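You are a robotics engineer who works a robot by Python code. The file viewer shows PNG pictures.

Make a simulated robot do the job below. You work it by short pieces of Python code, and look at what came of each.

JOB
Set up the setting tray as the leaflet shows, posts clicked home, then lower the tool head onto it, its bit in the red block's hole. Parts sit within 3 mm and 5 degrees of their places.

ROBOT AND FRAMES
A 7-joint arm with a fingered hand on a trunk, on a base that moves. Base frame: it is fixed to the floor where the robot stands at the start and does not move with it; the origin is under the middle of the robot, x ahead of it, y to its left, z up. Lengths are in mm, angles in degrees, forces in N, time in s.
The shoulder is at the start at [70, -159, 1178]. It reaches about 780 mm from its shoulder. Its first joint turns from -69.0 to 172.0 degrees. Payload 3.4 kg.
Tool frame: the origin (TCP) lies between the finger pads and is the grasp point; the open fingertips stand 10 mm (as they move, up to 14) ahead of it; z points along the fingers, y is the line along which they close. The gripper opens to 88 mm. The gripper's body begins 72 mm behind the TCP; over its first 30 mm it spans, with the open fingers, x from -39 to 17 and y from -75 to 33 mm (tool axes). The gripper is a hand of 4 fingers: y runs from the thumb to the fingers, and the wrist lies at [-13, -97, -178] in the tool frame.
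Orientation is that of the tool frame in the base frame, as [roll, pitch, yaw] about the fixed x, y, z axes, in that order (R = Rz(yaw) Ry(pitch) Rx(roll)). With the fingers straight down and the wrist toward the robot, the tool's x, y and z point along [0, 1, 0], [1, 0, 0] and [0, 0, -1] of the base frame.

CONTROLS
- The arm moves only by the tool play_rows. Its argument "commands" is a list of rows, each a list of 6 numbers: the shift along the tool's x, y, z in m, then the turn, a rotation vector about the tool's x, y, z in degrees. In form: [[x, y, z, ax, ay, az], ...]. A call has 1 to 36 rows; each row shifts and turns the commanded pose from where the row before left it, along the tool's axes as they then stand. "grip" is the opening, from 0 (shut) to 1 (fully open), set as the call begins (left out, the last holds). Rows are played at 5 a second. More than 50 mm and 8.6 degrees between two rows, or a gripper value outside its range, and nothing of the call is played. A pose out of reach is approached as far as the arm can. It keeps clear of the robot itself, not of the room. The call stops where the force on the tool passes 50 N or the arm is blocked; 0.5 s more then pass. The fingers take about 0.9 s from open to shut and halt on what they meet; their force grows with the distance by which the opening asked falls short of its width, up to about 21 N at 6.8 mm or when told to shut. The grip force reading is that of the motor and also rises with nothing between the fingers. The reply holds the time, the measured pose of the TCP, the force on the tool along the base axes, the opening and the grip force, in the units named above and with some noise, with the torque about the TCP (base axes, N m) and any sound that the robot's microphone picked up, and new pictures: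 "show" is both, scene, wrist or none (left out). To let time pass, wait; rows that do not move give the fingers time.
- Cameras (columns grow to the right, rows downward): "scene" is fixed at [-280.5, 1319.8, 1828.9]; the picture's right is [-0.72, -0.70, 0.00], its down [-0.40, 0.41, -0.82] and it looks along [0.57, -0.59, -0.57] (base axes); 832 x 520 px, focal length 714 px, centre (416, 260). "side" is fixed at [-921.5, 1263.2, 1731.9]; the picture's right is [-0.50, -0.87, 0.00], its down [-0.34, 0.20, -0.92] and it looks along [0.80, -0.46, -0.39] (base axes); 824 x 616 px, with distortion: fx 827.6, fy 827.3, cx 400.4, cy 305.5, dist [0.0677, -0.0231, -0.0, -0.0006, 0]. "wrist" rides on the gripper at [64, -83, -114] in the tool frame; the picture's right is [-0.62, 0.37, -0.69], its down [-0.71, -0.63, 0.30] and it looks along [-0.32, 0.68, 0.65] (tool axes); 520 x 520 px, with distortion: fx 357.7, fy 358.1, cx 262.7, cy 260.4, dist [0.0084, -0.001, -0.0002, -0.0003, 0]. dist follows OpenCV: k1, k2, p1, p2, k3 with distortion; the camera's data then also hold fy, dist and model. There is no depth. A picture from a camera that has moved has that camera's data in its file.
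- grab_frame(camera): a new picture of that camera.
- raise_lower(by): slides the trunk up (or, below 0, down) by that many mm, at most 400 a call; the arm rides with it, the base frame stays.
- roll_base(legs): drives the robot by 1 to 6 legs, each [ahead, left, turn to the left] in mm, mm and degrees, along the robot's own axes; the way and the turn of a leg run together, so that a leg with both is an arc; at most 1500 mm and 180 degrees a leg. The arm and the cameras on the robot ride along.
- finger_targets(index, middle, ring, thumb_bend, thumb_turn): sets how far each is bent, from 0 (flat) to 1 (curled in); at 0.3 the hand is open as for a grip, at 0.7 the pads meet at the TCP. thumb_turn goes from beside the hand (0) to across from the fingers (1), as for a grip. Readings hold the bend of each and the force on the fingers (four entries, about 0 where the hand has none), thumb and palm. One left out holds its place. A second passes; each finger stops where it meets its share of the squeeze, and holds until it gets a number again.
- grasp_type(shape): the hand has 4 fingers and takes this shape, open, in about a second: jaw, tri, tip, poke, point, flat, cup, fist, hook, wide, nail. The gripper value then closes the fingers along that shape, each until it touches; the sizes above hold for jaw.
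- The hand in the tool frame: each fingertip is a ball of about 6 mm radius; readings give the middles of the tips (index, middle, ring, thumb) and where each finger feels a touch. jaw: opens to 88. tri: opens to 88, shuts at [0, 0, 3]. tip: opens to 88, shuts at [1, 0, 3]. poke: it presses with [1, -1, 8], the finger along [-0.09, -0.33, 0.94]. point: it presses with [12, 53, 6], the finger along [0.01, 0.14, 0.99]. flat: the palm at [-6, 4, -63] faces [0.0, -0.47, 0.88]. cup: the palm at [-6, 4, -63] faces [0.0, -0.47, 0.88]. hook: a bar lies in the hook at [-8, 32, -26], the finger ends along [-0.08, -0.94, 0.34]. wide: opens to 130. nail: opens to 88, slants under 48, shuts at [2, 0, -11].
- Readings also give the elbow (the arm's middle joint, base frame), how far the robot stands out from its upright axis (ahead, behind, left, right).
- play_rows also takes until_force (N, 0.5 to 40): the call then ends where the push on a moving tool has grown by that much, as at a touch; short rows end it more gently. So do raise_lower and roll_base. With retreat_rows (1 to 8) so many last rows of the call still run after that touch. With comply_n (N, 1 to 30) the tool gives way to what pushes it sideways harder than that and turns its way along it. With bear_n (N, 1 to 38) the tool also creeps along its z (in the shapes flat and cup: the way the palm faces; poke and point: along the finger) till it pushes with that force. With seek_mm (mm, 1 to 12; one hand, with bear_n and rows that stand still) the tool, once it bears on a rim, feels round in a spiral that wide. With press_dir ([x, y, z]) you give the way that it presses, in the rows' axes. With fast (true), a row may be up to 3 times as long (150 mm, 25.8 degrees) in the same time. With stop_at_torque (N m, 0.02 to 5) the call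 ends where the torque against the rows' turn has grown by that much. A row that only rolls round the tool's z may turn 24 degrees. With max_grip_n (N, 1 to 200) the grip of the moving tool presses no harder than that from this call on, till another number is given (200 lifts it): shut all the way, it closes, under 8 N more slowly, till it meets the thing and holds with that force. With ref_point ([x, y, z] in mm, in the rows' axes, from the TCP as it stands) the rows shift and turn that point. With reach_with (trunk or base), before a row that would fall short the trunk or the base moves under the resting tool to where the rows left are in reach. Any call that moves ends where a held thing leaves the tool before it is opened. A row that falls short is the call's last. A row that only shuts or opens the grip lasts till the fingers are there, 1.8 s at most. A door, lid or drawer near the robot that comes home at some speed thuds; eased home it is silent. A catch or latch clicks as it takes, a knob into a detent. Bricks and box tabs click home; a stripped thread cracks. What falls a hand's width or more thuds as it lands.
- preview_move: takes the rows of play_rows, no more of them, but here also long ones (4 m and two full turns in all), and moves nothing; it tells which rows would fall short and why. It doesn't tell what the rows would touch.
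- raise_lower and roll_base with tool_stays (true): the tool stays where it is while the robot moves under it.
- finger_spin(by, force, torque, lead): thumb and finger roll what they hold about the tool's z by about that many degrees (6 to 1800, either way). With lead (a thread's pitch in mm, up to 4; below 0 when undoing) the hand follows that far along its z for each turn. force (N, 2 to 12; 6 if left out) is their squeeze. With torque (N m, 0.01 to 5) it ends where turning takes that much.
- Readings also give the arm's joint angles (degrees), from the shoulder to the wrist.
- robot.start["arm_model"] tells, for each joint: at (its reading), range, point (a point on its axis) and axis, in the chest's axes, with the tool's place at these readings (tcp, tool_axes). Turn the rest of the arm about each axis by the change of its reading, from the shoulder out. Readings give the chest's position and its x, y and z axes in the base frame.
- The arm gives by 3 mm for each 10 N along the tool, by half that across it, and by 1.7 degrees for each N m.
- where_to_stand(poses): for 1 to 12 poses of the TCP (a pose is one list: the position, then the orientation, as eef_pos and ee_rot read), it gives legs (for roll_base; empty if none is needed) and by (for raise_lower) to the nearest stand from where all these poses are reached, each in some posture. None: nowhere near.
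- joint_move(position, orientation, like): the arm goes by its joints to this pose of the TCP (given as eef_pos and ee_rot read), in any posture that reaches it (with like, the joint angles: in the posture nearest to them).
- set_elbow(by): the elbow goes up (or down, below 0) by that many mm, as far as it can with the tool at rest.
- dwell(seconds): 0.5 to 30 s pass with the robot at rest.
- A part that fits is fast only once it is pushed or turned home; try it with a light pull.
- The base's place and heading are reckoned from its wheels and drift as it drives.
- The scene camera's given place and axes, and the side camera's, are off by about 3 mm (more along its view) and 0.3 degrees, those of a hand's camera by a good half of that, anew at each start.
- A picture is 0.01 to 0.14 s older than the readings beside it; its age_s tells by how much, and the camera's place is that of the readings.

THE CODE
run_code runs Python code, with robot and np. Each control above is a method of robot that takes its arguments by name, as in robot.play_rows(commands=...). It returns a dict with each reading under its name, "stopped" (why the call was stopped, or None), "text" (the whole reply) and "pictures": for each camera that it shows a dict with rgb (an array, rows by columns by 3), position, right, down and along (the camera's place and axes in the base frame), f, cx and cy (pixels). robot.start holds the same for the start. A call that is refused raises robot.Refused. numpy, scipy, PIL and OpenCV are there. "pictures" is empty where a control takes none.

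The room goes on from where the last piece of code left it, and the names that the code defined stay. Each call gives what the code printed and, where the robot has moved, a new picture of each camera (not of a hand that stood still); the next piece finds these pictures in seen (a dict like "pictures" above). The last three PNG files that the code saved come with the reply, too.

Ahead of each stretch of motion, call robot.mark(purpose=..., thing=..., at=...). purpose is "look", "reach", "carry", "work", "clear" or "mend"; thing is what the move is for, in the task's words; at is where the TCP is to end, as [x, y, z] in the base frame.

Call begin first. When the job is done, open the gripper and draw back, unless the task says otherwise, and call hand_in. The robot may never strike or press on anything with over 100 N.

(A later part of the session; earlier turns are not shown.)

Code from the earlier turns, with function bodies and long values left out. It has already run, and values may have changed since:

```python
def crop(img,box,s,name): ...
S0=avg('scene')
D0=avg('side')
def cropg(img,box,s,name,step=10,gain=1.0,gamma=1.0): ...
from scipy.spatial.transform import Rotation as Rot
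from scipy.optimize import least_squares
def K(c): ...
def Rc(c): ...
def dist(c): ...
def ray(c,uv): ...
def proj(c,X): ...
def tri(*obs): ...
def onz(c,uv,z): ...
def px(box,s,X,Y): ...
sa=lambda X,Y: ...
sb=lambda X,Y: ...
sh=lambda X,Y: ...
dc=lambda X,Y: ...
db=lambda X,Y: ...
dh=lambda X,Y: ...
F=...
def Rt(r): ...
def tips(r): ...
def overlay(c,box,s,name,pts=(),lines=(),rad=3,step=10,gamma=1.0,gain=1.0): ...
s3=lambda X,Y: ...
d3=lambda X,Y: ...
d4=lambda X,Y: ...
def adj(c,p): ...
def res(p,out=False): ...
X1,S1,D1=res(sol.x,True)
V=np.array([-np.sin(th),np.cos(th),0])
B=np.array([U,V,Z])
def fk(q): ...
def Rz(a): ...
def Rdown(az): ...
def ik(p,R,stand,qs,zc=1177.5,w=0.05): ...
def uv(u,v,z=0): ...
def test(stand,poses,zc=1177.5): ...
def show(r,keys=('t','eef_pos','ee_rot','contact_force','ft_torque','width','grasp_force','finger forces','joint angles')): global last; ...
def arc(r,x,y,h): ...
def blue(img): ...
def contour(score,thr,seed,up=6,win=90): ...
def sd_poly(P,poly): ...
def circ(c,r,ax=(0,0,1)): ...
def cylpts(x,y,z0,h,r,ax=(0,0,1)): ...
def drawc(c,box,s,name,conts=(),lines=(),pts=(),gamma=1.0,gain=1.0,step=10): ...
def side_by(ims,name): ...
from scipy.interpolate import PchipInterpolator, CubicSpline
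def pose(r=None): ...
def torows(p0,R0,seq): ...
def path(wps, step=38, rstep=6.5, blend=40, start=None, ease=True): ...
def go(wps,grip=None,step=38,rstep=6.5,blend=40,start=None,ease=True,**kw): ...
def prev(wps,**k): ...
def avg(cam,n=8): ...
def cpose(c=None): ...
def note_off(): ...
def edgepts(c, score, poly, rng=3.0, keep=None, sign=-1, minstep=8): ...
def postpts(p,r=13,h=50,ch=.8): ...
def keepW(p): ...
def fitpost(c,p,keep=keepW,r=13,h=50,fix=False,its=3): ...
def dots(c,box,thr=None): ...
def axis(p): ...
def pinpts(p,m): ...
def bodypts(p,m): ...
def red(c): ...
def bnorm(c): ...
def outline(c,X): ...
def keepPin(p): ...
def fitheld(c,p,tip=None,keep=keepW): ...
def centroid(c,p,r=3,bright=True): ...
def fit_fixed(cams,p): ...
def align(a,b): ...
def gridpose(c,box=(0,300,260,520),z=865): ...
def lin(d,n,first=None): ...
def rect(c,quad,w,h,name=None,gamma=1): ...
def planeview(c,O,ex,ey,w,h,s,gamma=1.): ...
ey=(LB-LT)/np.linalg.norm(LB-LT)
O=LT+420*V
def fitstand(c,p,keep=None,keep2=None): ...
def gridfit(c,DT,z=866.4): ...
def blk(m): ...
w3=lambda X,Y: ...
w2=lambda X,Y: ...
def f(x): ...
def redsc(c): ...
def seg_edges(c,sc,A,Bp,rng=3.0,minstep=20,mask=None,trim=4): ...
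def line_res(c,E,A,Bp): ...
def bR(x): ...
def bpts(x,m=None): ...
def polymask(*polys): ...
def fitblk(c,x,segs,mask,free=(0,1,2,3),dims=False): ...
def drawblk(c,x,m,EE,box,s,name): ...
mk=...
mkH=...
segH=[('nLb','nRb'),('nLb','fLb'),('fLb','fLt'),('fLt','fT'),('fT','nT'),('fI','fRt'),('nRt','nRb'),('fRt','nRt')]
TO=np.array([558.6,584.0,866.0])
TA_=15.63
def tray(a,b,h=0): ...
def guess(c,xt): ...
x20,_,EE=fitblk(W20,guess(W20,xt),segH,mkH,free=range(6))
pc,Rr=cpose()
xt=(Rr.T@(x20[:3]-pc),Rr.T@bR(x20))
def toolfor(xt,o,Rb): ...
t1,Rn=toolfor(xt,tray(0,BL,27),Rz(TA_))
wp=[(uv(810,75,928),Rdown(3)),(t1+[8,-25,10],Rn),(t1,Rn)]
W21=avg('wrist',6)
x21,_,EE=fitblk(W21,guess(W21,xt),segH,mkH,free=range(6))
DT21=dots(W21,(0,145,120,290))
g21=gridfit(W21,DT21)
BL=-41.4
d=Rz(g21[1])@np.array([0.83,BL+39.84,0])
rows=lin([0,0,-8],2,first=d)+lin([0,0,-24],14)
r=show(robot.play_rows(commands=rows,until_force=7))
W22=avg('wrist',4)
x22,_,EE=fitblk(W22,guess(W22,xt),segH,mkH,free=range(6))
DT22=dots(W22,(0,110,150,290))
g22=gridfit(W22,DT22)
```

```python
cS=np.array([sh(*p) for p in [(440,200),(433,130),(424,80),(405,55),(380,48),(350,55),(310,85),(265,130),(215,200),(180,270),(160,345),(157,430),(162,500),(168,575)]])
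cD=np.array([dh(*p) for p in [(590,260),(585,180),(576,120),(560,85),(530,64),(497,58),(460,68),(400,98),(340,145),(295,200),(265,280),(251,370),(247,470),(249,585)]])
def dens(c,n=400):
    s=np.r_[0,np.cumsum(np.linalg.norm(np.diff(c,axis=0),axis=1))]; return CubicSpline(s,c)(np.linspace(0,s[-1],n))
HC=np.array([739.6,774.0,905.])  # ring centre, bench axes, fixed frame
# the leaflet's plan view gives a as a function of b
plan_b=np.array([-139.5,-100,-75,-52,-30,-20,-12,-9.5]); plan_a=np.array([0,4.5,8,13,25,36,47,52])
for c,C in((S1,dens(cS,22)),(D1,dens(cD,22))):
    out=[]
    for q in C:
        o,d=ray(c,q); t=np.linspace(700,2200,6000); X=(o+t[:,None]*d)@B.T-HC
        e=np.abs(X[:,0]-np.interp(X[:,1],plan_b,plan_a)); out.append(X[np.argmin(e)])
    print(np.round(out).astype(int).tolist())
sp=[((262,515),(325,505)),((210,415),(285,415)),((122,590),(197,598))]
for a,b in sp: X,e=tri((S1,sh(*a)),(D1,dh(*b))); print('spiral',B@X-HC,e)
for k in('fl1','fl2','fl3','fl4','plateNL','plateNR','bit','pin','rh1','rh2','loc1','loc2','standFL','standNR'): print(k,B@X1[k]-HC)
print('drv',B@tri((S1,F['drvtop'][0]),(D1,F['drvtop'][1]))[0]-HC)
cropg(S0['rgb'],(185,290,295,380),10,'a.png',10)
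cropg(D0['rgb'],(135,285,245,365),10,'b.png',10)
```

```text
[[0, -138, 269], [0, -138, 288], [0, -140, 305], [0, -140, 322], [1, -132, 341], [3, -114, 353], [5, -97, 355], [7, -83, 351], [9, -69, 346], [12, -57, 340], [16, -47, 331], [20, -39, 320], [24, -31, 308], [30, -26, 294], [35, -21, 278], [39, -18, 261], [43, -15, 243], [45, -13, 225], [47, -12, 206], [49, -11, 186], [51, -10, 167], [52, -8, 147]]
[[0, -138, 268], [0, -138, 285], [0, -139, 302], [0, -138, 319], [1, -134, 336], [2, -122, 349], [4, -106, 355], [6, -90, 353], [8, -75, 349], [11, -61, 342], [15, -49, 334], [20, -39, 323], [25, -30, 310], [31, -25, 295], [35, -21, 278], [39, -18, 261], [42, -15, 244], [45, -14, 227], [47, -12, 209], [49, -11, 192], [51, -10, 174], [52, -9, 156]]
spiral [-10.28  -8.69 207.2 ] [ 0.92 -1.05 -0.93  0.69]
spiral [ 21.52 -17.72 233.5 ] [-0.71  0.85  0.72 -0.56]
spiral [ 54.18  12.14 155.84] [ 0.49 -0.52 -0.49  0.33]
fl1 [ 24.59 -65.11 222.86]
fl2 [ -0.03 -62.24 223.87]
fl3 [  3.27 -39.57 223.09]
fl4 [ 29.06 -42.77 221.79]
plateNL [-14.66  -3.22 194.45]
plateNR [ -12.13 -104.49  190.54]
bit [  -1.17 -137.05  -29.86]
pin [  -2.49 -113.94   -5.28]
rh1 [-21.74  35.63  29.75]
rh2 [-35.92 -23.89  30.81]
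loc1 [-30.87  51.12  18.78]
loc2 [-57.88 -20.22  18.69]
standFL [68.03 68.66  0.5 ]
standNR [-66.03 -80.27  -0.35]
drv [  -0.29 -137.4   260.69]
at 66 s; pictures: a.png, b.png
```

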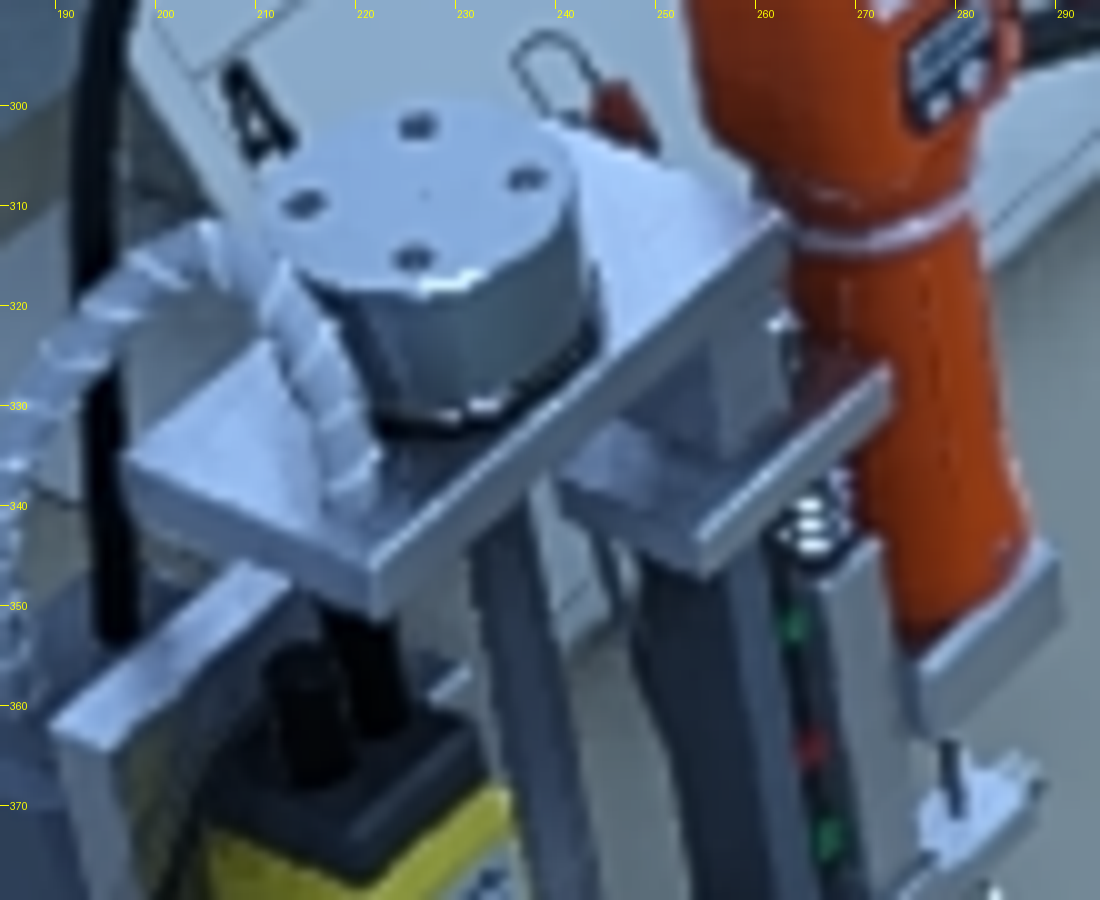

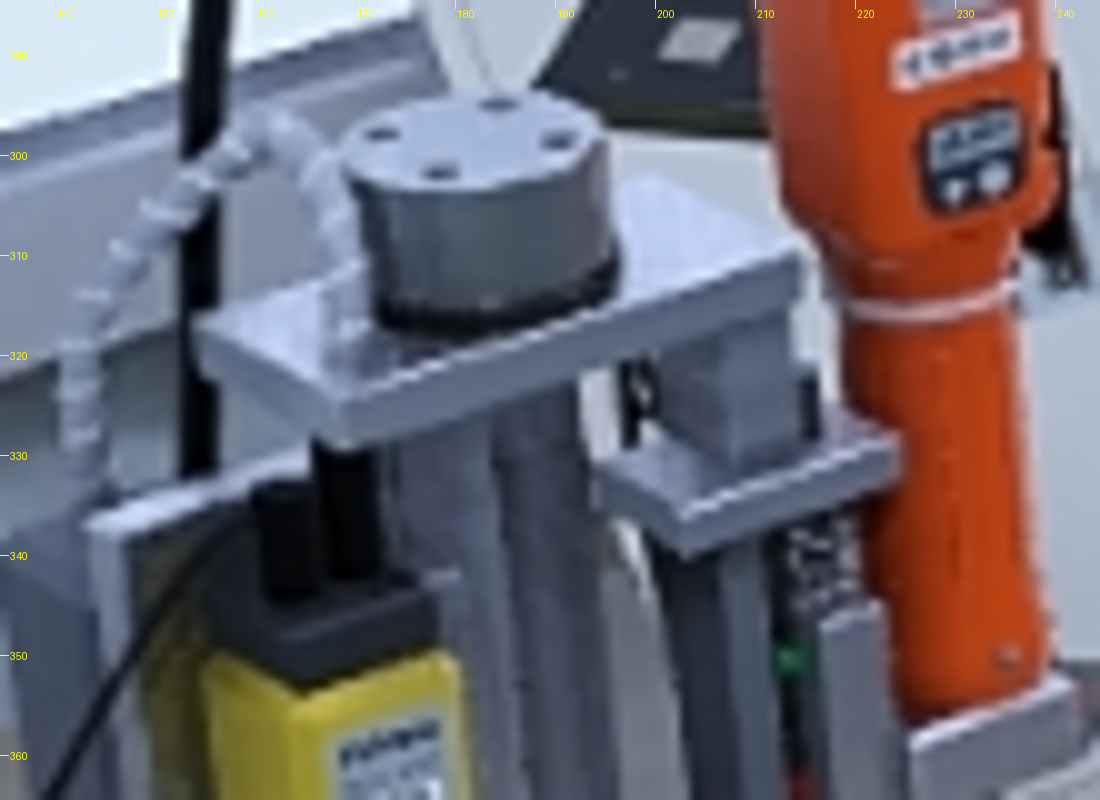

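```python
DO=np.array([1.0,8.6,-1.5])   # fixed-camera frame -> odometry, near the tray
HO=B.T@HC+DO+[-1.5,0,0]; print('head origin',HO)
def head(a,b,z): return HO+Rz(TA_)@np.array([a,b,z])
FLG=np.array([14.3,-52.3,208.])
def Rlean(az,lean): return Rot.from_rotvec(-np.radians(lean)*(Rz(az)@[0,1,0])).as_matrix()@Rdown(az)
print(Rlean(0,25))
def test2(u0,v0,h,poses,zc=1217,qs=None):
    st=list(uv(u0,v0)[:2])+[h]; q=np.array(qs if qs is not None else last['joint angles']); print(u0,v0,h)
    for n,p,R in poses:
        q,e,pts=ik(p,R,st,q,zc); print('  %-8s err %5.1f'%(n,e),q.round(),'elbow uvz',(B@pts[3]).round())
az=20
PS=[('pre',head(-70,-60,225),Rlean(az,25)),('grasp',head(*FLG),Rdown(az)),('lift',head(*FLG)+[0,0,70],Rdown(az)),('over',tray(14.3,-47.7,53+208+55),Rdown(az)),('set',tray(14.3,-47.7,53+208),Rdown(az)),('out',tray(-70,-55,53+225),Rlean(az,25))]
for c in[(300,430,35),(260,450,30),(300,560,15),(250,560,15),(250,650,15),(250,720,15)]: test2(*c,PS)
```

```text
head origin [510.29 949.44 903.5 ]
[[ 0.    0.91  0.42]
 [ 1.   -0.   -0.  ]
 [ 0.    0.42 -0.91]]
300 430 35
  pre      err   0.0 [123.  -8.  73. 103.  66.  97. -57.] elbow uvz [ 617.  445. 1360.]
  grasp    err   0.0 [112.   1.  77.  80.  77.  84. -86.] elbow uvz [ 658.  417. 1315.]
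  lift     err   0.0 [117.   0.  82.  74.  81.  89. -93.] elbow uvz [ 645.  417. 1342.]
  over     err   0.1 [ 139.   79.   77.  141.   87.   96. -106.] elbow uvz [ 564.   72. 1274.]
  set      err  12.8 [ 150.   80.   53.  144.   79.   87. -104.] elbow uvz [ 559.   68. 1273.]
  out      err 133.9 [154.  62.  69. 144.  87.  96. -90.] elbow uvz [ 571.  111. 1352.]
260 450 30
  pre      err   0.0 [117.  -5.  76. 101.  57.  96. -64.] elbow uvz [ 595.  429. 1337.]
  grasp    err   0.0 [106.  -1.  82.  72.  71.  83. -95.] elbow uvz [ 618.  419. 1293.]
  lift     err   0.0 [ 112.   -3.   87.   66.   76.   88. -102.] elbow uvz [ 605.  424. 1321.]
  over     err   0.1 [ 118.   75.   92.  132.   81.   92. -114.] elbow uvz [ 521.   85. 1267.]
  set      err   0.1 [ 112.   78.   87.  137.   73.   86. -111.] elbow uvz [ 513.   78. 1249.]
  out      err 105.1 [ 153.   75.   58.  144.   72.   84. -104.] elbow uvz [ 489.   75. 1295.]
300 560 15
  pre      err   0.0 [123.  -3.  80. 122.  58.  95. -58.] elbow uvz [ 606.  443. 1364.]
  grasp    err   0.0 [111.   3.  84.  95.  73.  82. -90.] elbow uvz [ 633.  418. 1313.]
  lift     err   0.0 [116.   2.  90.  90.  79.  86. -97.] elbow uvz [ 621.  419. 1341.]
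  over     err   0.1 [ 118.   79.   93.  132.   86.   84. -131.] elbow uvz [ 440.  134. 1257.]
  set      err   0.1 [ 112.   83.   88.  137.   78.   77. -129.] elbow uvz [ 428.  129. 1241.]
  out      err  89.9 [  71.  116.  131.  144.   91.   45. -148.] elbow uvz [ 275.  143. 1270.]
250 560 15
  pre      err   0.0 [113.   2.  82. 116.  49.  95. -69.] elbow uvz [ 579.  420. 1322.]
  grasp    err   0.0 [ 103.    1.   89.   84.   67.   83. -101.] elbow uvz [ 592.  424. 1280.]
  lift     err   0.0 [ 109.   -0.   94.   78.   72.   87. -107.] elbow uvz [ 583.  431. 1311.]
  over     err   0.0 [ 108.   72.   98.  121.   82.   83. -134.] elbow uvz [ 425.  146. 1258.]
  set      err   0.0 [ 103.   75.   94.  126.   75.   76. -132.] elbow uvz [ 415.  140. 1242.]
  out      err  57.0 [  69.  103.  129.  144.   70.   51. -132.] elbow uvz [ 285.  126. 1249.]
250 650 15
  pre      err   0.1 [116.  21.  78. 133.  47.  92. -69.] elbow uvz [ 565.  419. 1331.]
  grasp    err   0.0 [ 107.   19.   85.  100.   69.   79. -101.] elbow uvz [ 581.  427. 1294.]
  lift     err   0.0 [ 112.   18.   90.   95.   77.   84. -107.] elbow uvz [ 573.  432. 1322.]
  over     err   0.0 [ 113.   83.   93.  115.   87.   79. -152.] elbow uvz [ 375.  219. 1244.]
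  set      err   0.0 [ 108.   87.   88.  120.   81.   71. -150.] elbow uvz [ 360.  215. 1231.]
  out      err  11.8 [  83.  124.  108.  144.   79.   36. -153.] elbow uvz [ 188.  245. 1243.]
250 720 15
  pre      err   0.1 [119.  38.  73. 143.  44.  86. -73.] elbow uvz [ 531.  413. 1326.]
  grasp    err   0.0 [ 111.   32.   80.  109.   71.   75. -104.] elbow uvz [ 555.  436. 1302.]
  lift     err   0.0 [ 116.   31.   86.  104.   80.   80. -111.] elbow uvz [ 547.  441. 1328.]
  over     err   0.1 [ 119.   88.   87.  106.   90.   78. -166.] elbow uvz [ 353.  284. 1236.]
  set      err   0.1 [ 111.   92.   86.  111.   86.   70. -165.] elbow uvz [ 337.  282. 1223.]
  out      err   4.4 [  92.  127.   99.  136.   90.   37. -172.] elbow uvz [ 173.  322. 1218.]
at 66 s; pictures: none, as the robot has not moved
```

```python
for az in(20,28):
    PS=[('pre',head(-70,-60,225),Rlean(az,25)),('grasp',head(*FLG),Rdown(az)),('lift',head(*FLG)+[0,0,70],Rdown(az)),('mid',head(-20,-230,278),Rdown(az)),('over',tray(14.3,-47.7,53+208+55),Rdown(az)),('set',tray(14.3,-47.7,53+208),Rdown(az)),('out',tray(-50,-55,53+225),Rlean(az,20))]
    for c in[(200,530,15),(190,540,25),(200,480,25)]: test2(*c,PS)
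```

```text
200 530 15
  pre      err   0.0 [111.  -2.  80. 102.  47.  87. -75.] elbow uvz [ 530.  410. 1314.]
  grasp    err   0.0 [ 101.   -9.   90.   61.   66.   78. -112.] elbow uvz [ 536.  444. 1267.]
  lift     err   0.1 [ 110.  -11.   91.   54.   75.   81. -118.] elbow uvz [ 522.  456. 1308.]
  mid      err   0.0 [ 110.   28.   91.   98.   76.   83. -113.] elbow uvz [ 512.  266. 1309.]
  over     err   0.0 [ 110.   61.   93.  111.   80.   80. -133.] elbow uvz [ 420.  143. 1275.]
  set      err   0.0 [ 105.   63.   90.  115.   74.   74. -130.] elbow uvz [ 415.  136. 1256.]
  out      err   0.1 [ 105.   83.   91.  143.   54.   67. -117.] elbow uvz [ 327.   98. 1233.]
190 540 25
  pre      err   0.0 [113.  12.  76. 110.  48.  89. -72.] elbow uvz [ 546.  413. 1320.]
  grasp    err   0.0 [ 103.    8.   85.   73.   68.   79. -107.] elbow uvz [ 557.  435. 1279.]
  lift     err   0.0 [ 109.    6.   89.   67.   73.   84. -113.] elbow uvz [ 547.  443. 1309.]
  mid      err   0.0 [ 111.   43.   91.  105.   75.   86. -113.] elbow uvz [ 520.  265. 1298.]
  over     err   0.0 [ 112.   75.   92.  114.   79.   83. -136.] elbow uvz [ 419.  153. 1256.]
  set      err   0.0 [ 107.   79.   88.  119.   74.   75. -133.] elbow uvz [ 409.  146. 1241.]
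  out      err   6.2 [ 113.  100.   85.  144.   58.   67. -126.] elbow uvz [ 314.  118. 1207.]
200 480 25
  pre      err   0.0 [111.  -0.  78.  98.  49.  90. -73.] elbow uvz [ 549.  411. 1312.]
  grasp    err   0.0 [ 100.   -5.   89.   59.   65.   81. -109.] elbow uvz [ 553.  437. 1266.]
  lift     err   0.0 [ 108.   -8.   91.   51.   72.   84. -115.] elbow uvz [ 539.  448. 1303.]
  mid      err   0.0 [ 110.   32.   92.  100.   73.   88. -108.] elbow uvz [ 550.  254. 1303.]
  over     err   0.0 [ 110.   67.   94.  117.   78.   86. -126.] elbow uvz [ 460.  115. 1267.]
  set      err   0.0 [ 105.   70.   91.  122.   71.   79. -122.] elbow uvz [ 454.  107. 1250.]
  out      err  21.7 [ 150.   83.   47.  144.   57.   72. -109.] elbow uvz [ 386.   74. 1257.]
200 530 15
  pre      err   0.0 [112.   2.  79. 106.  45.  79. -78.] elbow uvz [ 531.  388. 1317.]
  grasp    err   0.0 [ 101.   -6.   90.   64.   68.   74. -119.] elbow uvz [ 539.  432. 1268.]
  lift     err   0.0 [ 109.   -9.   91.   57.   77.   77. -125.] elbow uvz [ 526.  443. 1308.]
  mid      err   0.0 [ 110.   30.   92.   99.   78.   79. -122.] elbow uvz [ 509.  257. 1306.]
  over     err   0.0 [ 109.   62.   94.  110.   84.   76. -143.] elbow uvz [ 416.  139. 1271.]
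  set      err   0.0 [ 104.   65.   90.  114.   78.   70. -140.] elbow uvz [ 410.  132. 1253.]
  out      err   0.1 [ 104.   87.   91.  141.   60.   58. -128.] elbow uvz [ 310.   95. 1229.]
190 540 25
  pre      err   0.0 [114.  16.  75. 114.  45.  81. -76.] elbow uvz [ 546.  391. 1322.]
  grasp    err   0.0 [ 103.   10.   85.   75.   70.   74. -114.] elbow uvz [ 558.  423. 1280.]
  lift     err   0.0 [ 109.    8.   89.   69.   76.   79. -120.] elbow uvz [ 549.  431. 1309.]
  mid      err   0.0 [ 111.   45.   90.  105.   77.   81. -122.] elbow uvz [ 515.  256. 1297.]
  over     err   0.0 [ 112.   77.   92.  113.   84.   79. -146.] elbow uvz [ 414.  150. 1254.]
  set      err   0.0 [ 107.   80.   88.  117.   78.   72. -144.] elbow uvz [ 403.  143. 1240.]
  out      err   0.1 [ 110.  104.   88.  143.   64.   59. -136.] elbow uvz [ 295.  117. 1203.]
200 480 25
  pre      err   0.0 [112.   4.  77. 102.  47.  83. -77.] elbow uvz [ 553.  390. 1315.]
  grasp    err   0.0 [ 101.   -2.   87.   62.   68.   75. -115.] elbow uvz [ 557.  424. 1271.]
  lift     err   0.0 [ 108.   -5.   91.   55.   74.   80. -122.] elbow uvz [ 545.  434. 1304.]
  mid      err   0.0 [ 110.   35.   92.  101.   75.   84. -116.] elbow uvz [ 547.  243. 1301.]
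  over     err   0.0 [ 110.   69.   94.  116.   81.   81. -135.] elbow uvz [ 454.  110. 1264.]
  set      err   0.0 [ 105.   72.   91.  121.   75.   75. -132.] elbow uvz [ 447.  102. 1247.]
  out      err  16.6 [ 150.   90.   48.  144.   60.   66. -123.] elbow uvz [ 368.   66. 1225.]
at 66 s; pictures: none, as the robot has not moved
```

```python
az=20
PS=[('pre',head(-100,-60,232),Rlean(az,25)),('grasp',head(*FLG),Rdown(az)),('lift',head(*FLG)+[0,0,70],Rdown(az)),('set',tray(14.3,-47.7,53+208),Rdown(az))]
test2(197,525,15,PS,zc=1192)
robot.mark(purpose='clear',thing='red block',at=[float(x) for x in tray(0,-90,125)])
r=show(robot.play_rows(commands=[[0]*6],grip=0.95))
W23=avg('wrist',4); x23,_,EE=fitblk(W23,x22,segH,mkH,free=range(6)); DT23=dots(W23,(0,110,150,290)); g23=gridfit(W23,DT23)
print('block origin in tray frame',Rz(-g23[1])@(x23[:3]-g23[0]),x23[3]-g23[1])
pc,Rr=cpose()
r=go([(pc+[0,0,55],Rr),(pc+[0,0,115],Rdown(22))],step=32,start=(pc,Rr)); note_off()
W24=avg('wrist',4); r24=last
```

```text
197 525 15
  pre      err   0.0 [115.  -3.  84. 104.  52.  92. -76.] elbow uvz [ 520.  409. 1305.]
  grasp    err   0.1 [ 104.  -11.   90.   57.   69.   79. -115.] elbow uvz [ 527.  450. 1256.]
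  lift     err   0.1 [ 113.  -15.   91.   47.   79.   81. -122.] elbow uvz [ 509.  467. 1294.]
  set      err   0.0 [ 110.   61.   88.  113.   77.   75. -131.] elbow uvz [ 417.  137. 1246.]
stopped: None | t=68.4 eef_pos=[582.6, 498.9, 885.0] ee_rot=[-179.8, -0.1, 105.6] contact_force=[-0.8, -0.2, 0.2] ft_torque=[-0.02, -0.01, 0.01] width=85.1 grasp_force=0.1 finger forces=[0.1, 0.1, 0.1, 0.0, 0.1, 0.1] joint angles=[92.4, 15.7, 59.8, 129.1, 39.5, 85.3, -55.1]
   > mean force: [0.04, -0.29, -0.78]
   > joints allow a turn about the tool's z of: [280.0, -220.0]
block [570.4  544.79 864.88  15.72  -0.13  -0.33] sd 0.16 [78, 70, 53, 46, 21, 6, 24, 38]  grasp pt in tool [-0.82  0.05 -0.31]
grid centre [558.91 585.49 865.5 ] ang 15.68 sd 0.06 46
block origin in tray frame [  0.06 -42.29  -0.62] 0.03648351096488511
stopped: None | t=70.8 eef_pos=[583.9, 499.3, 997.3] ee_rot=[-179.9, 0.1, 111.9] contact_force=[0.1, -0.2, -0.2] ft_torque=[-0.03, -0.01, -0.01] width=85.0 grasp_force=0.0 finger forces=[0.0, 0.1, 0.1, 0.1, 0.0, 0.0] joint angles=[106.4, 23.1, 73.5, 137.0, 57.5, 84.6, -67.8]
   > joints allow a turn about the tool's z of: [280.0, -70.0]
   cam-derived tcp [582.84 497.25 995.75] [-179.99    0.06  111.84]
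at 71 s; pictures: scene, wrist, side
```

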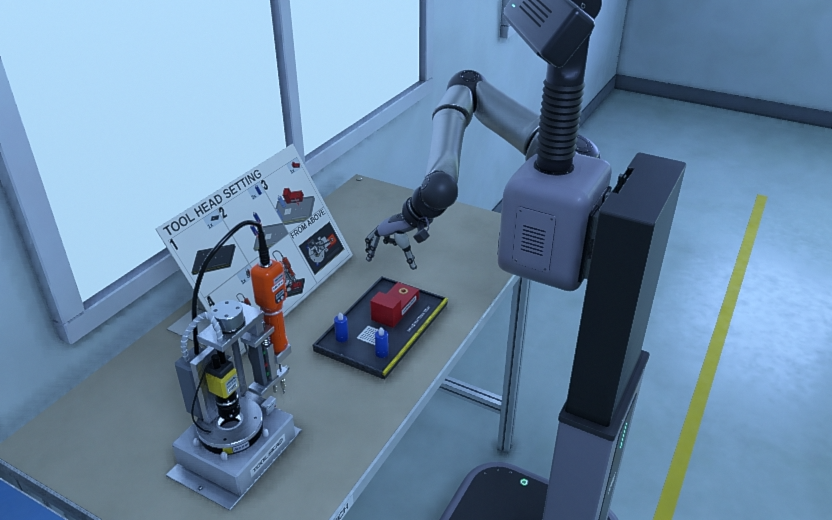

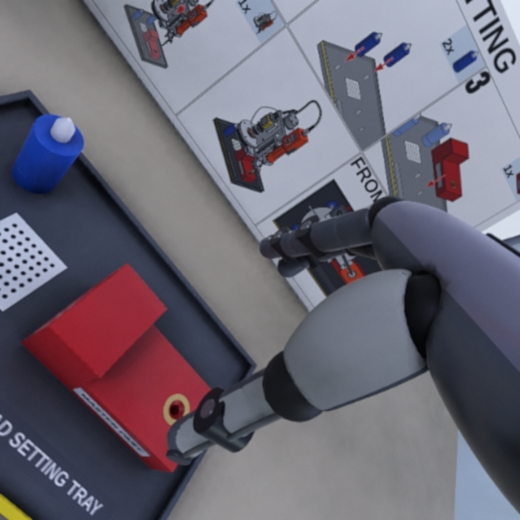

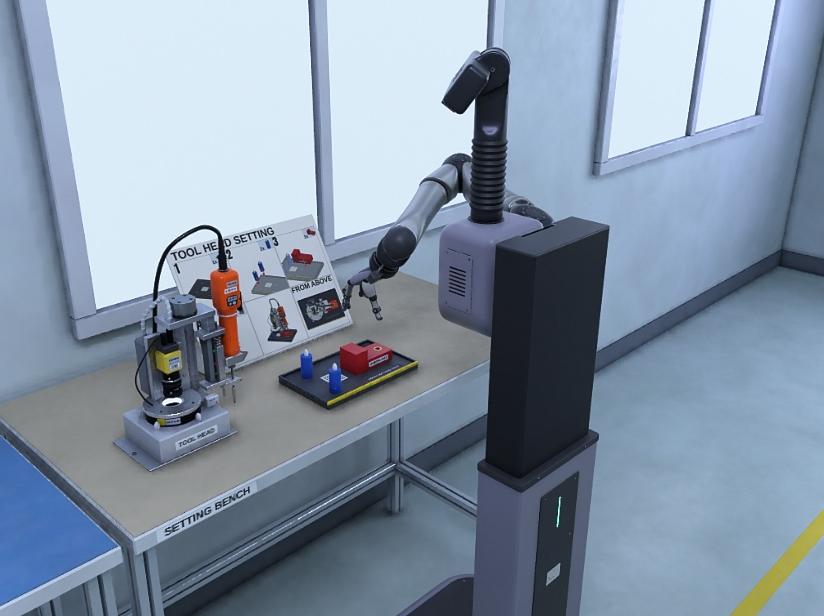

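```python
x24,_,EE=fitblk(W24,x23,[('nLb','nRb'),('nLb','fLb'),('fLb','fLt'),('fLt','fT'),('fT','nT'),('fI','fRt'),('nRt','nRb')],mk|polymask([(90,372),(150,325),(160,332),(100,385)],[(70,380),(150,440),(145,462),(65,395)]))
st=uv(200,538); leg=arc(last,st[0],st[1],15.1); print(st,leg)
robot.mark(purpose='reach',thing='tool head',at=[float(x) for x in head(*FLG)])
r=show(robot.roll_base(legs=[leg])); note_off(); print(r['robot x, y, heading'])
W25=avg('wrist',6); r25=last
```

```text
block [569.33 541.9  864.07  15.88  -0.13  -0.33] sd 0.21 [41, 54, 21, 34, 14, 50, 6]  grasp pt in tool [ -1.6   -1.05 112.08]
[ 51.95 571.62   0.  ] [-146.80125060150255, 260.3482370923788, 0.0]
stopped: None | t=73.3 eef_pos=[370.2, 717.5, 995.7] ee_rot=[180.0, 0.2, 112.1] contact_force=[0.3, 1.3, -0.5] ft_torque=[-0.01, 0.0, -0.01] width=85.0 grasp_force=0.1 finger forces=[0.0, 0.0, 0.1, 0.0, 0.0, 0.0] joint angles=[106.3, 23.1, 73.4, 136.9, 57.4, 84.5, -67.8]
   cam-derived tcp [369.65 717.31 997.09] [-180.      0.08  112.01]
[50.7, 574.6, 15.8]
at 73 s; pictures: scene, wrist, side
```

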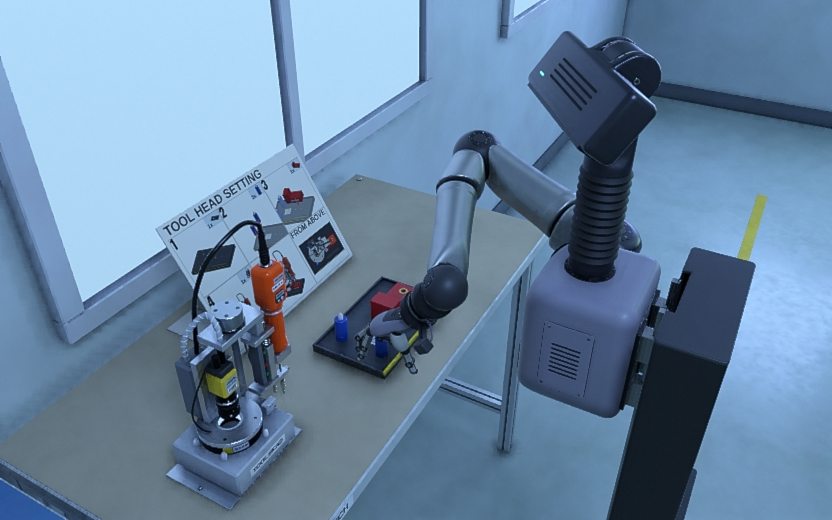

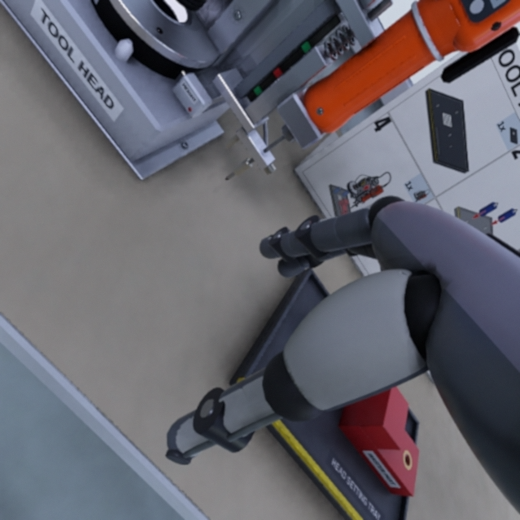

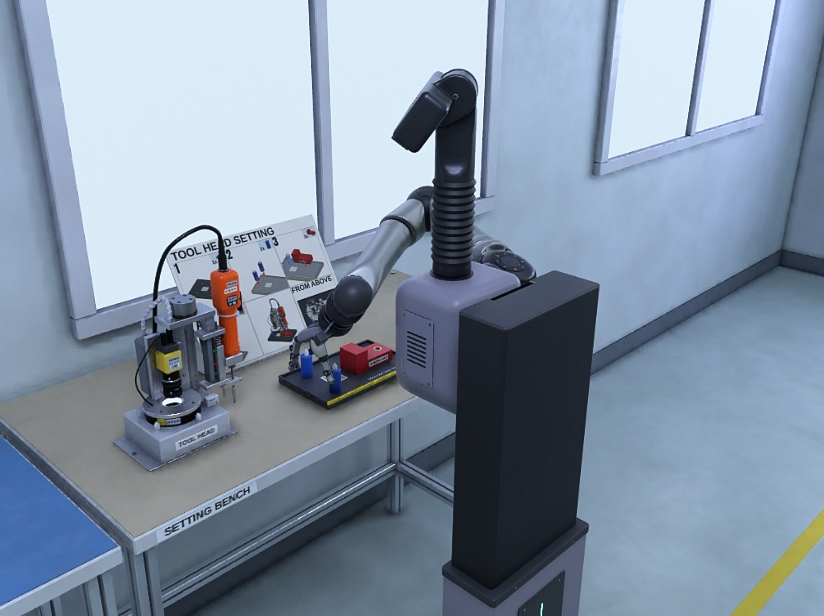

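```python
BM=np.array([54.3,115.5,36.1,26.2,52.4,93.5])
xb=np.r_[tray(0,-42.3,-.6),TA_,0,0]
drawblk(W25,xb,BM,[],(320,370,440,510),7,'a.png')
overlay(W25,(95,20,335,200),6,'b.png',[head(-1.2,-137,-30),head(-2.5,-114,-5.3),head(-57.9,-20.2,18.7),head(-35.9,-23.9,30.8)],gamma=.8)
overlay(W25,(220,255,340,395),7,'c.png',[],gamma=.7)
```

```text
at 73 s; pictures: a.png, b.png, c.png
```

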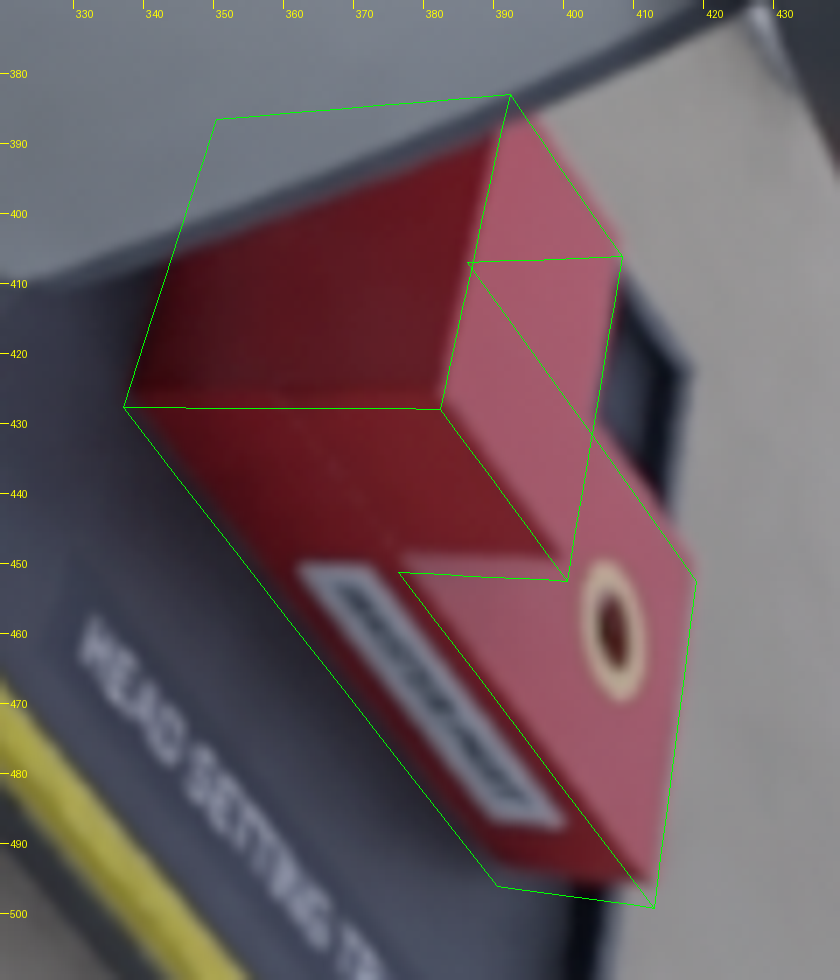

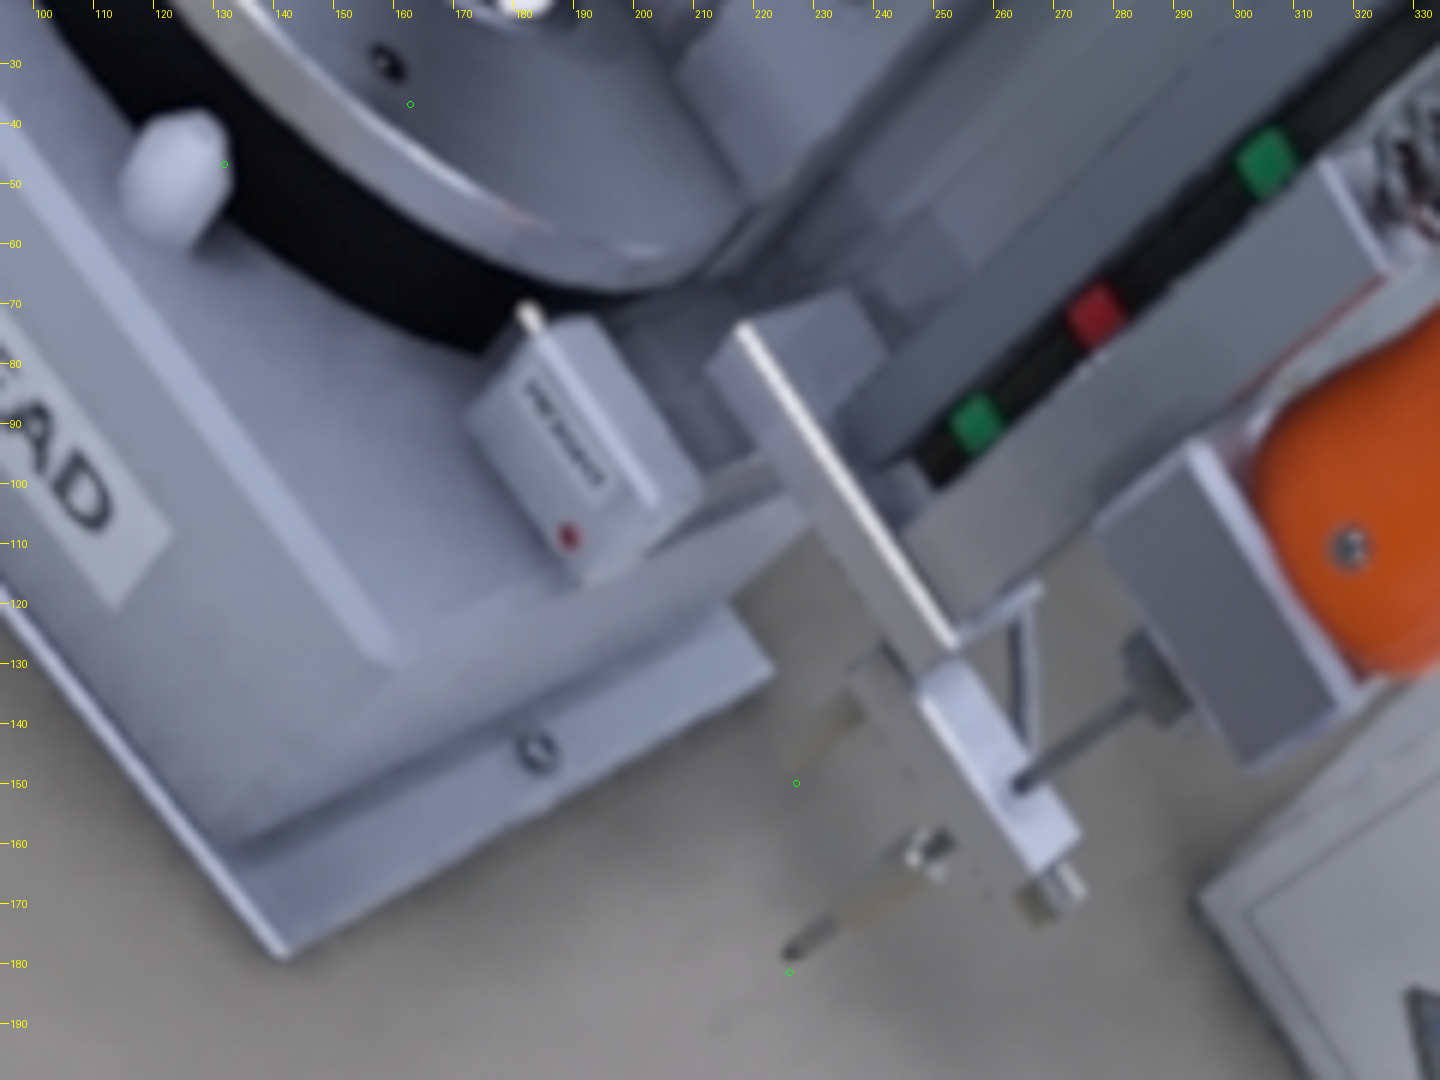

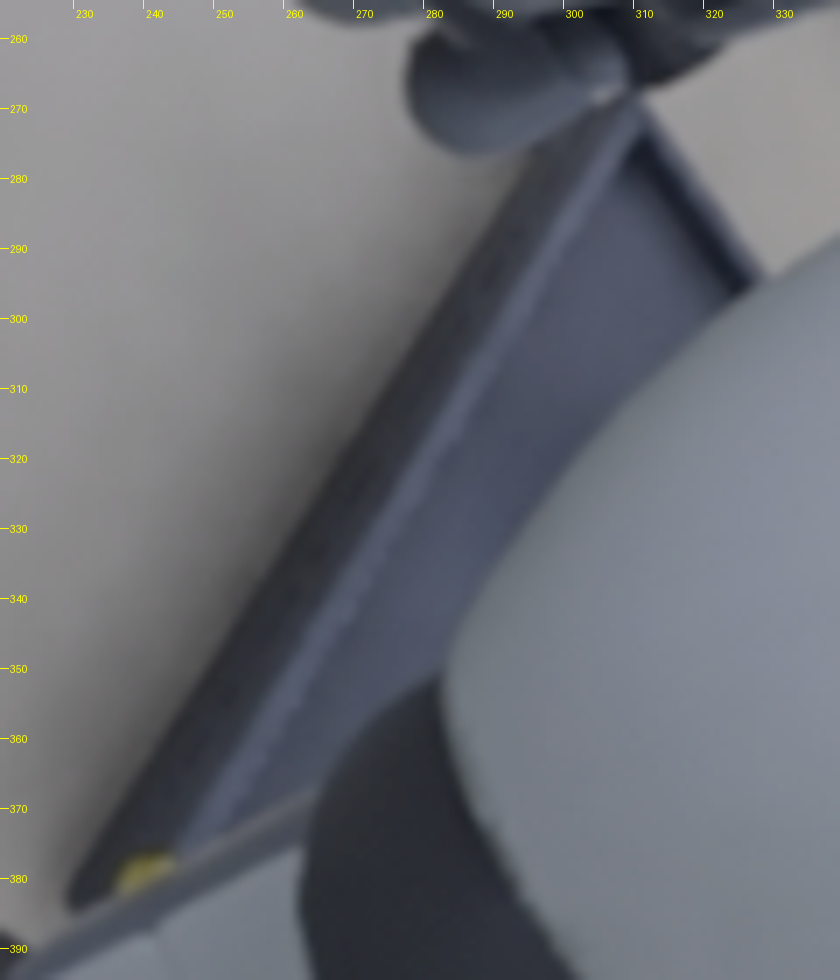

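```python
w25=lambda X,Y:px((95,20),6,X,Y)
ob=[([-35.9,-23.9,30.8],w25(388,63)),([-57.9,-20.2,18.7],w25(207,118)),([-1.2,-137,-30],w25(791,954)),(B@X1['baseNR']-HC,w25(283,960))]
s=least_squares(lambda x:np.r_[np.concatenate([proj(W25,head(*p)+x)-u for p,u in ob]),x[2]],np.zeros(3)); print(s.x,s.fun); HO=HO+s.x
w25b=lambda X,Y:px((320,370),7,X,Y)
ob=dict(nLt=w25b(442,398),nT=w25b(567,560),nI=w25b(399,555),hole=w25b(613,630),nRt=w25b(651,888),fRt=w25b(696,560),fT=w25b(622,243))
s=least_squares(lambda x:np.r_[np.concatenate([proj(W25,bpts(xb+np.r_[x,0,0,0])[k])-u for k,u in ob.items()]),x[2]],np.zeros(3)); print(s.x,s.fun); TO=TO+s.x
pc,Rr=cpose(); AZ=20
wp=[(head(-100,-56,232),Rlean(AZ,25))]
prev(wp+[(head(-20,-58,226),Rlean(AZ,22)),(head(*FLG),Rdown(AZ)),(head(*FLG)+[0,0,50],Rdown(AZ))],start=(pc,Rr))
r=go(wp,grip=1.0,step=34,start=(pc,Rr)); note_off(); print(r['trunk travel left (down, up)'],r['fingertips'])
W26=avg('wrist',6); r26=last
```

```text
[-2.04  2.95  1.96] [ 1.21  0.82 -0.14  1.66 -1.57 -0.23 -1.07 -2.27  1.96]
[ 2.43  1.05 -0.26] [-0.12 -1.08  0.03  0.31  0.12 -0.09 -0.22  0.3   0.37  0.17 -0.01  0.75  0.04 -0.26 -0.26]
14 rows every row is in reach
fingertips at the last pose, as now bent (base frame): [[578.0, 930.0, 1159.0], [584.0, 916.0, 1159.0], [538.0, 885.0, 1209.0], [491.0, 889.0, 1160.0]]
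stopped: None | t=75.4 eef_pos=[427.9, 871.6, 1137.5] ee_rot=[155.2, 0.2, 110.2] contact_force=[1.4, 0.3, -0.9] ft_torque=[0.01, -0.03, -0.02] width=83.1 grasp_force=0.1 finger forces=[0.0, 0.0, 0.0, 0.0, 0.0, 0.0] joint angles=[118.4, -0.7, 81.8, 106.3, 54.7, 89.1, -73.6]
   > joints allow a turn about the tool's z of: [60.0, -70.0]
   cam-derived tcp [ 428.22  871.22 1137.93] [155.04   0.09 110.04]
[-816.0, 24.0] [[8.1, 48.8, 1.9], [-8.0, 49.2, 2.7], [-20.6, -6.2, -47.2], [-0.3, -49.8, 1.5]]
at 75 s; pictures: scene, wrist, side
```

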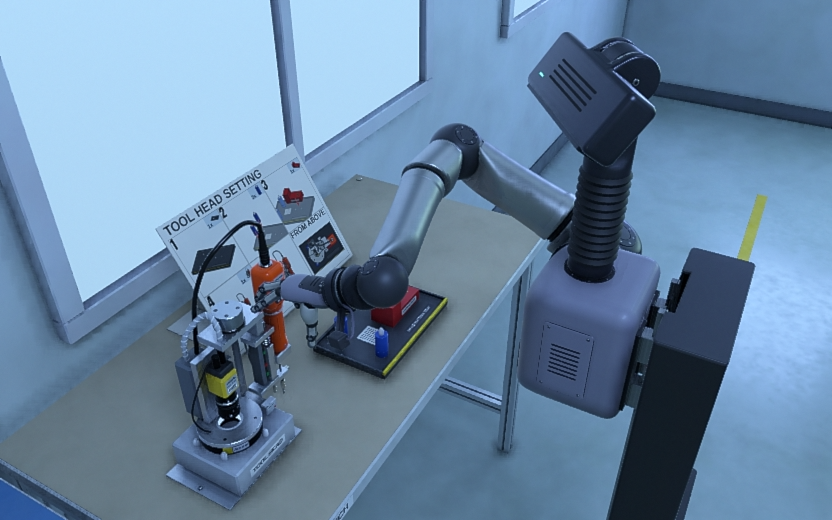

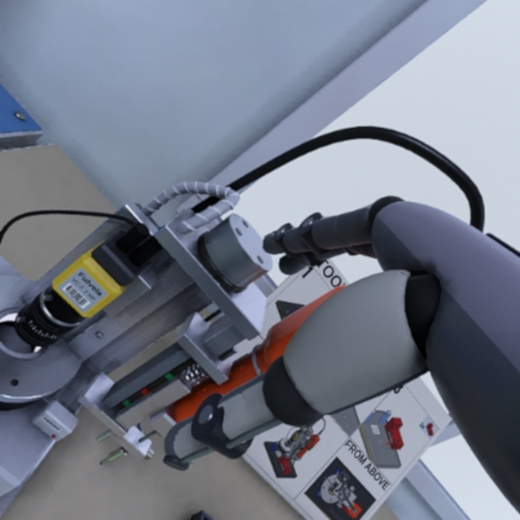

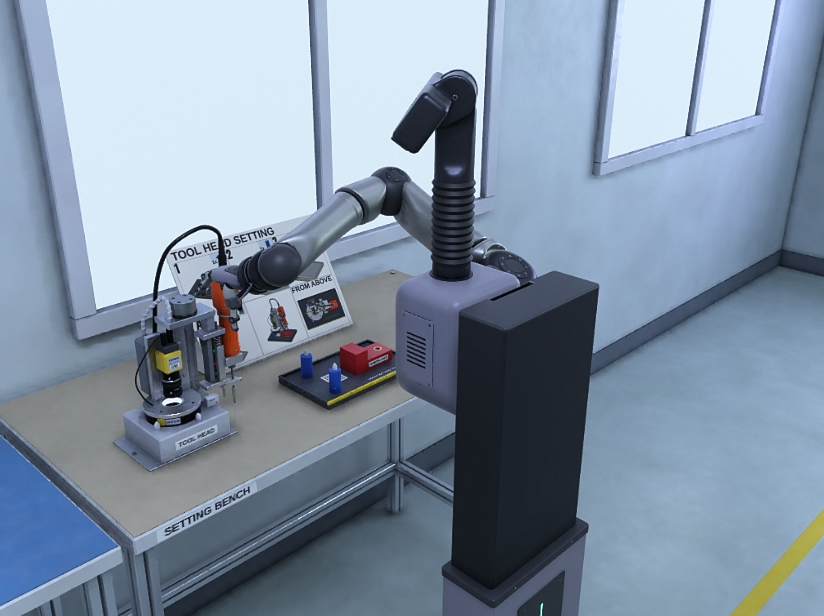

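```python
fl=[B@X1['fl%d'%i]-HC for i in(1,2,3,4)]
overlay(W26,(135,170,305,350),7,'a.png',[head(*p) for p in fl],[circ(head(14.3,-52.3,223),25),circ(head(14.3,-52.3,193),25)],gamma=.9)
overlay(W26,(0,330,220,490),6,'b.png',[head(-1.2,-137,-30),head(-35.9,-23.9,30.8)],gamma=.9)
CAB=np.array([[0,-138,269],[0,-139,303],[1,-133,338],[2,-120,350],[4,-103,355],[6,-88,353],[8,-75,349],[11,-60,341],[15,-48,332],[20,-39,321],[25,-30,309],[30,-25,295],[35,-21,278],[39,-18,261],[43,-15,243],[45,-13,225],[47,-12,206],[49,-11,186]])
overlay(W26,(0,0,520,520),2,'c.png',[head(*p) for p in CAB],step=20)
```

```text
at 75 s; pictures: a.png, b.png, c.png
```

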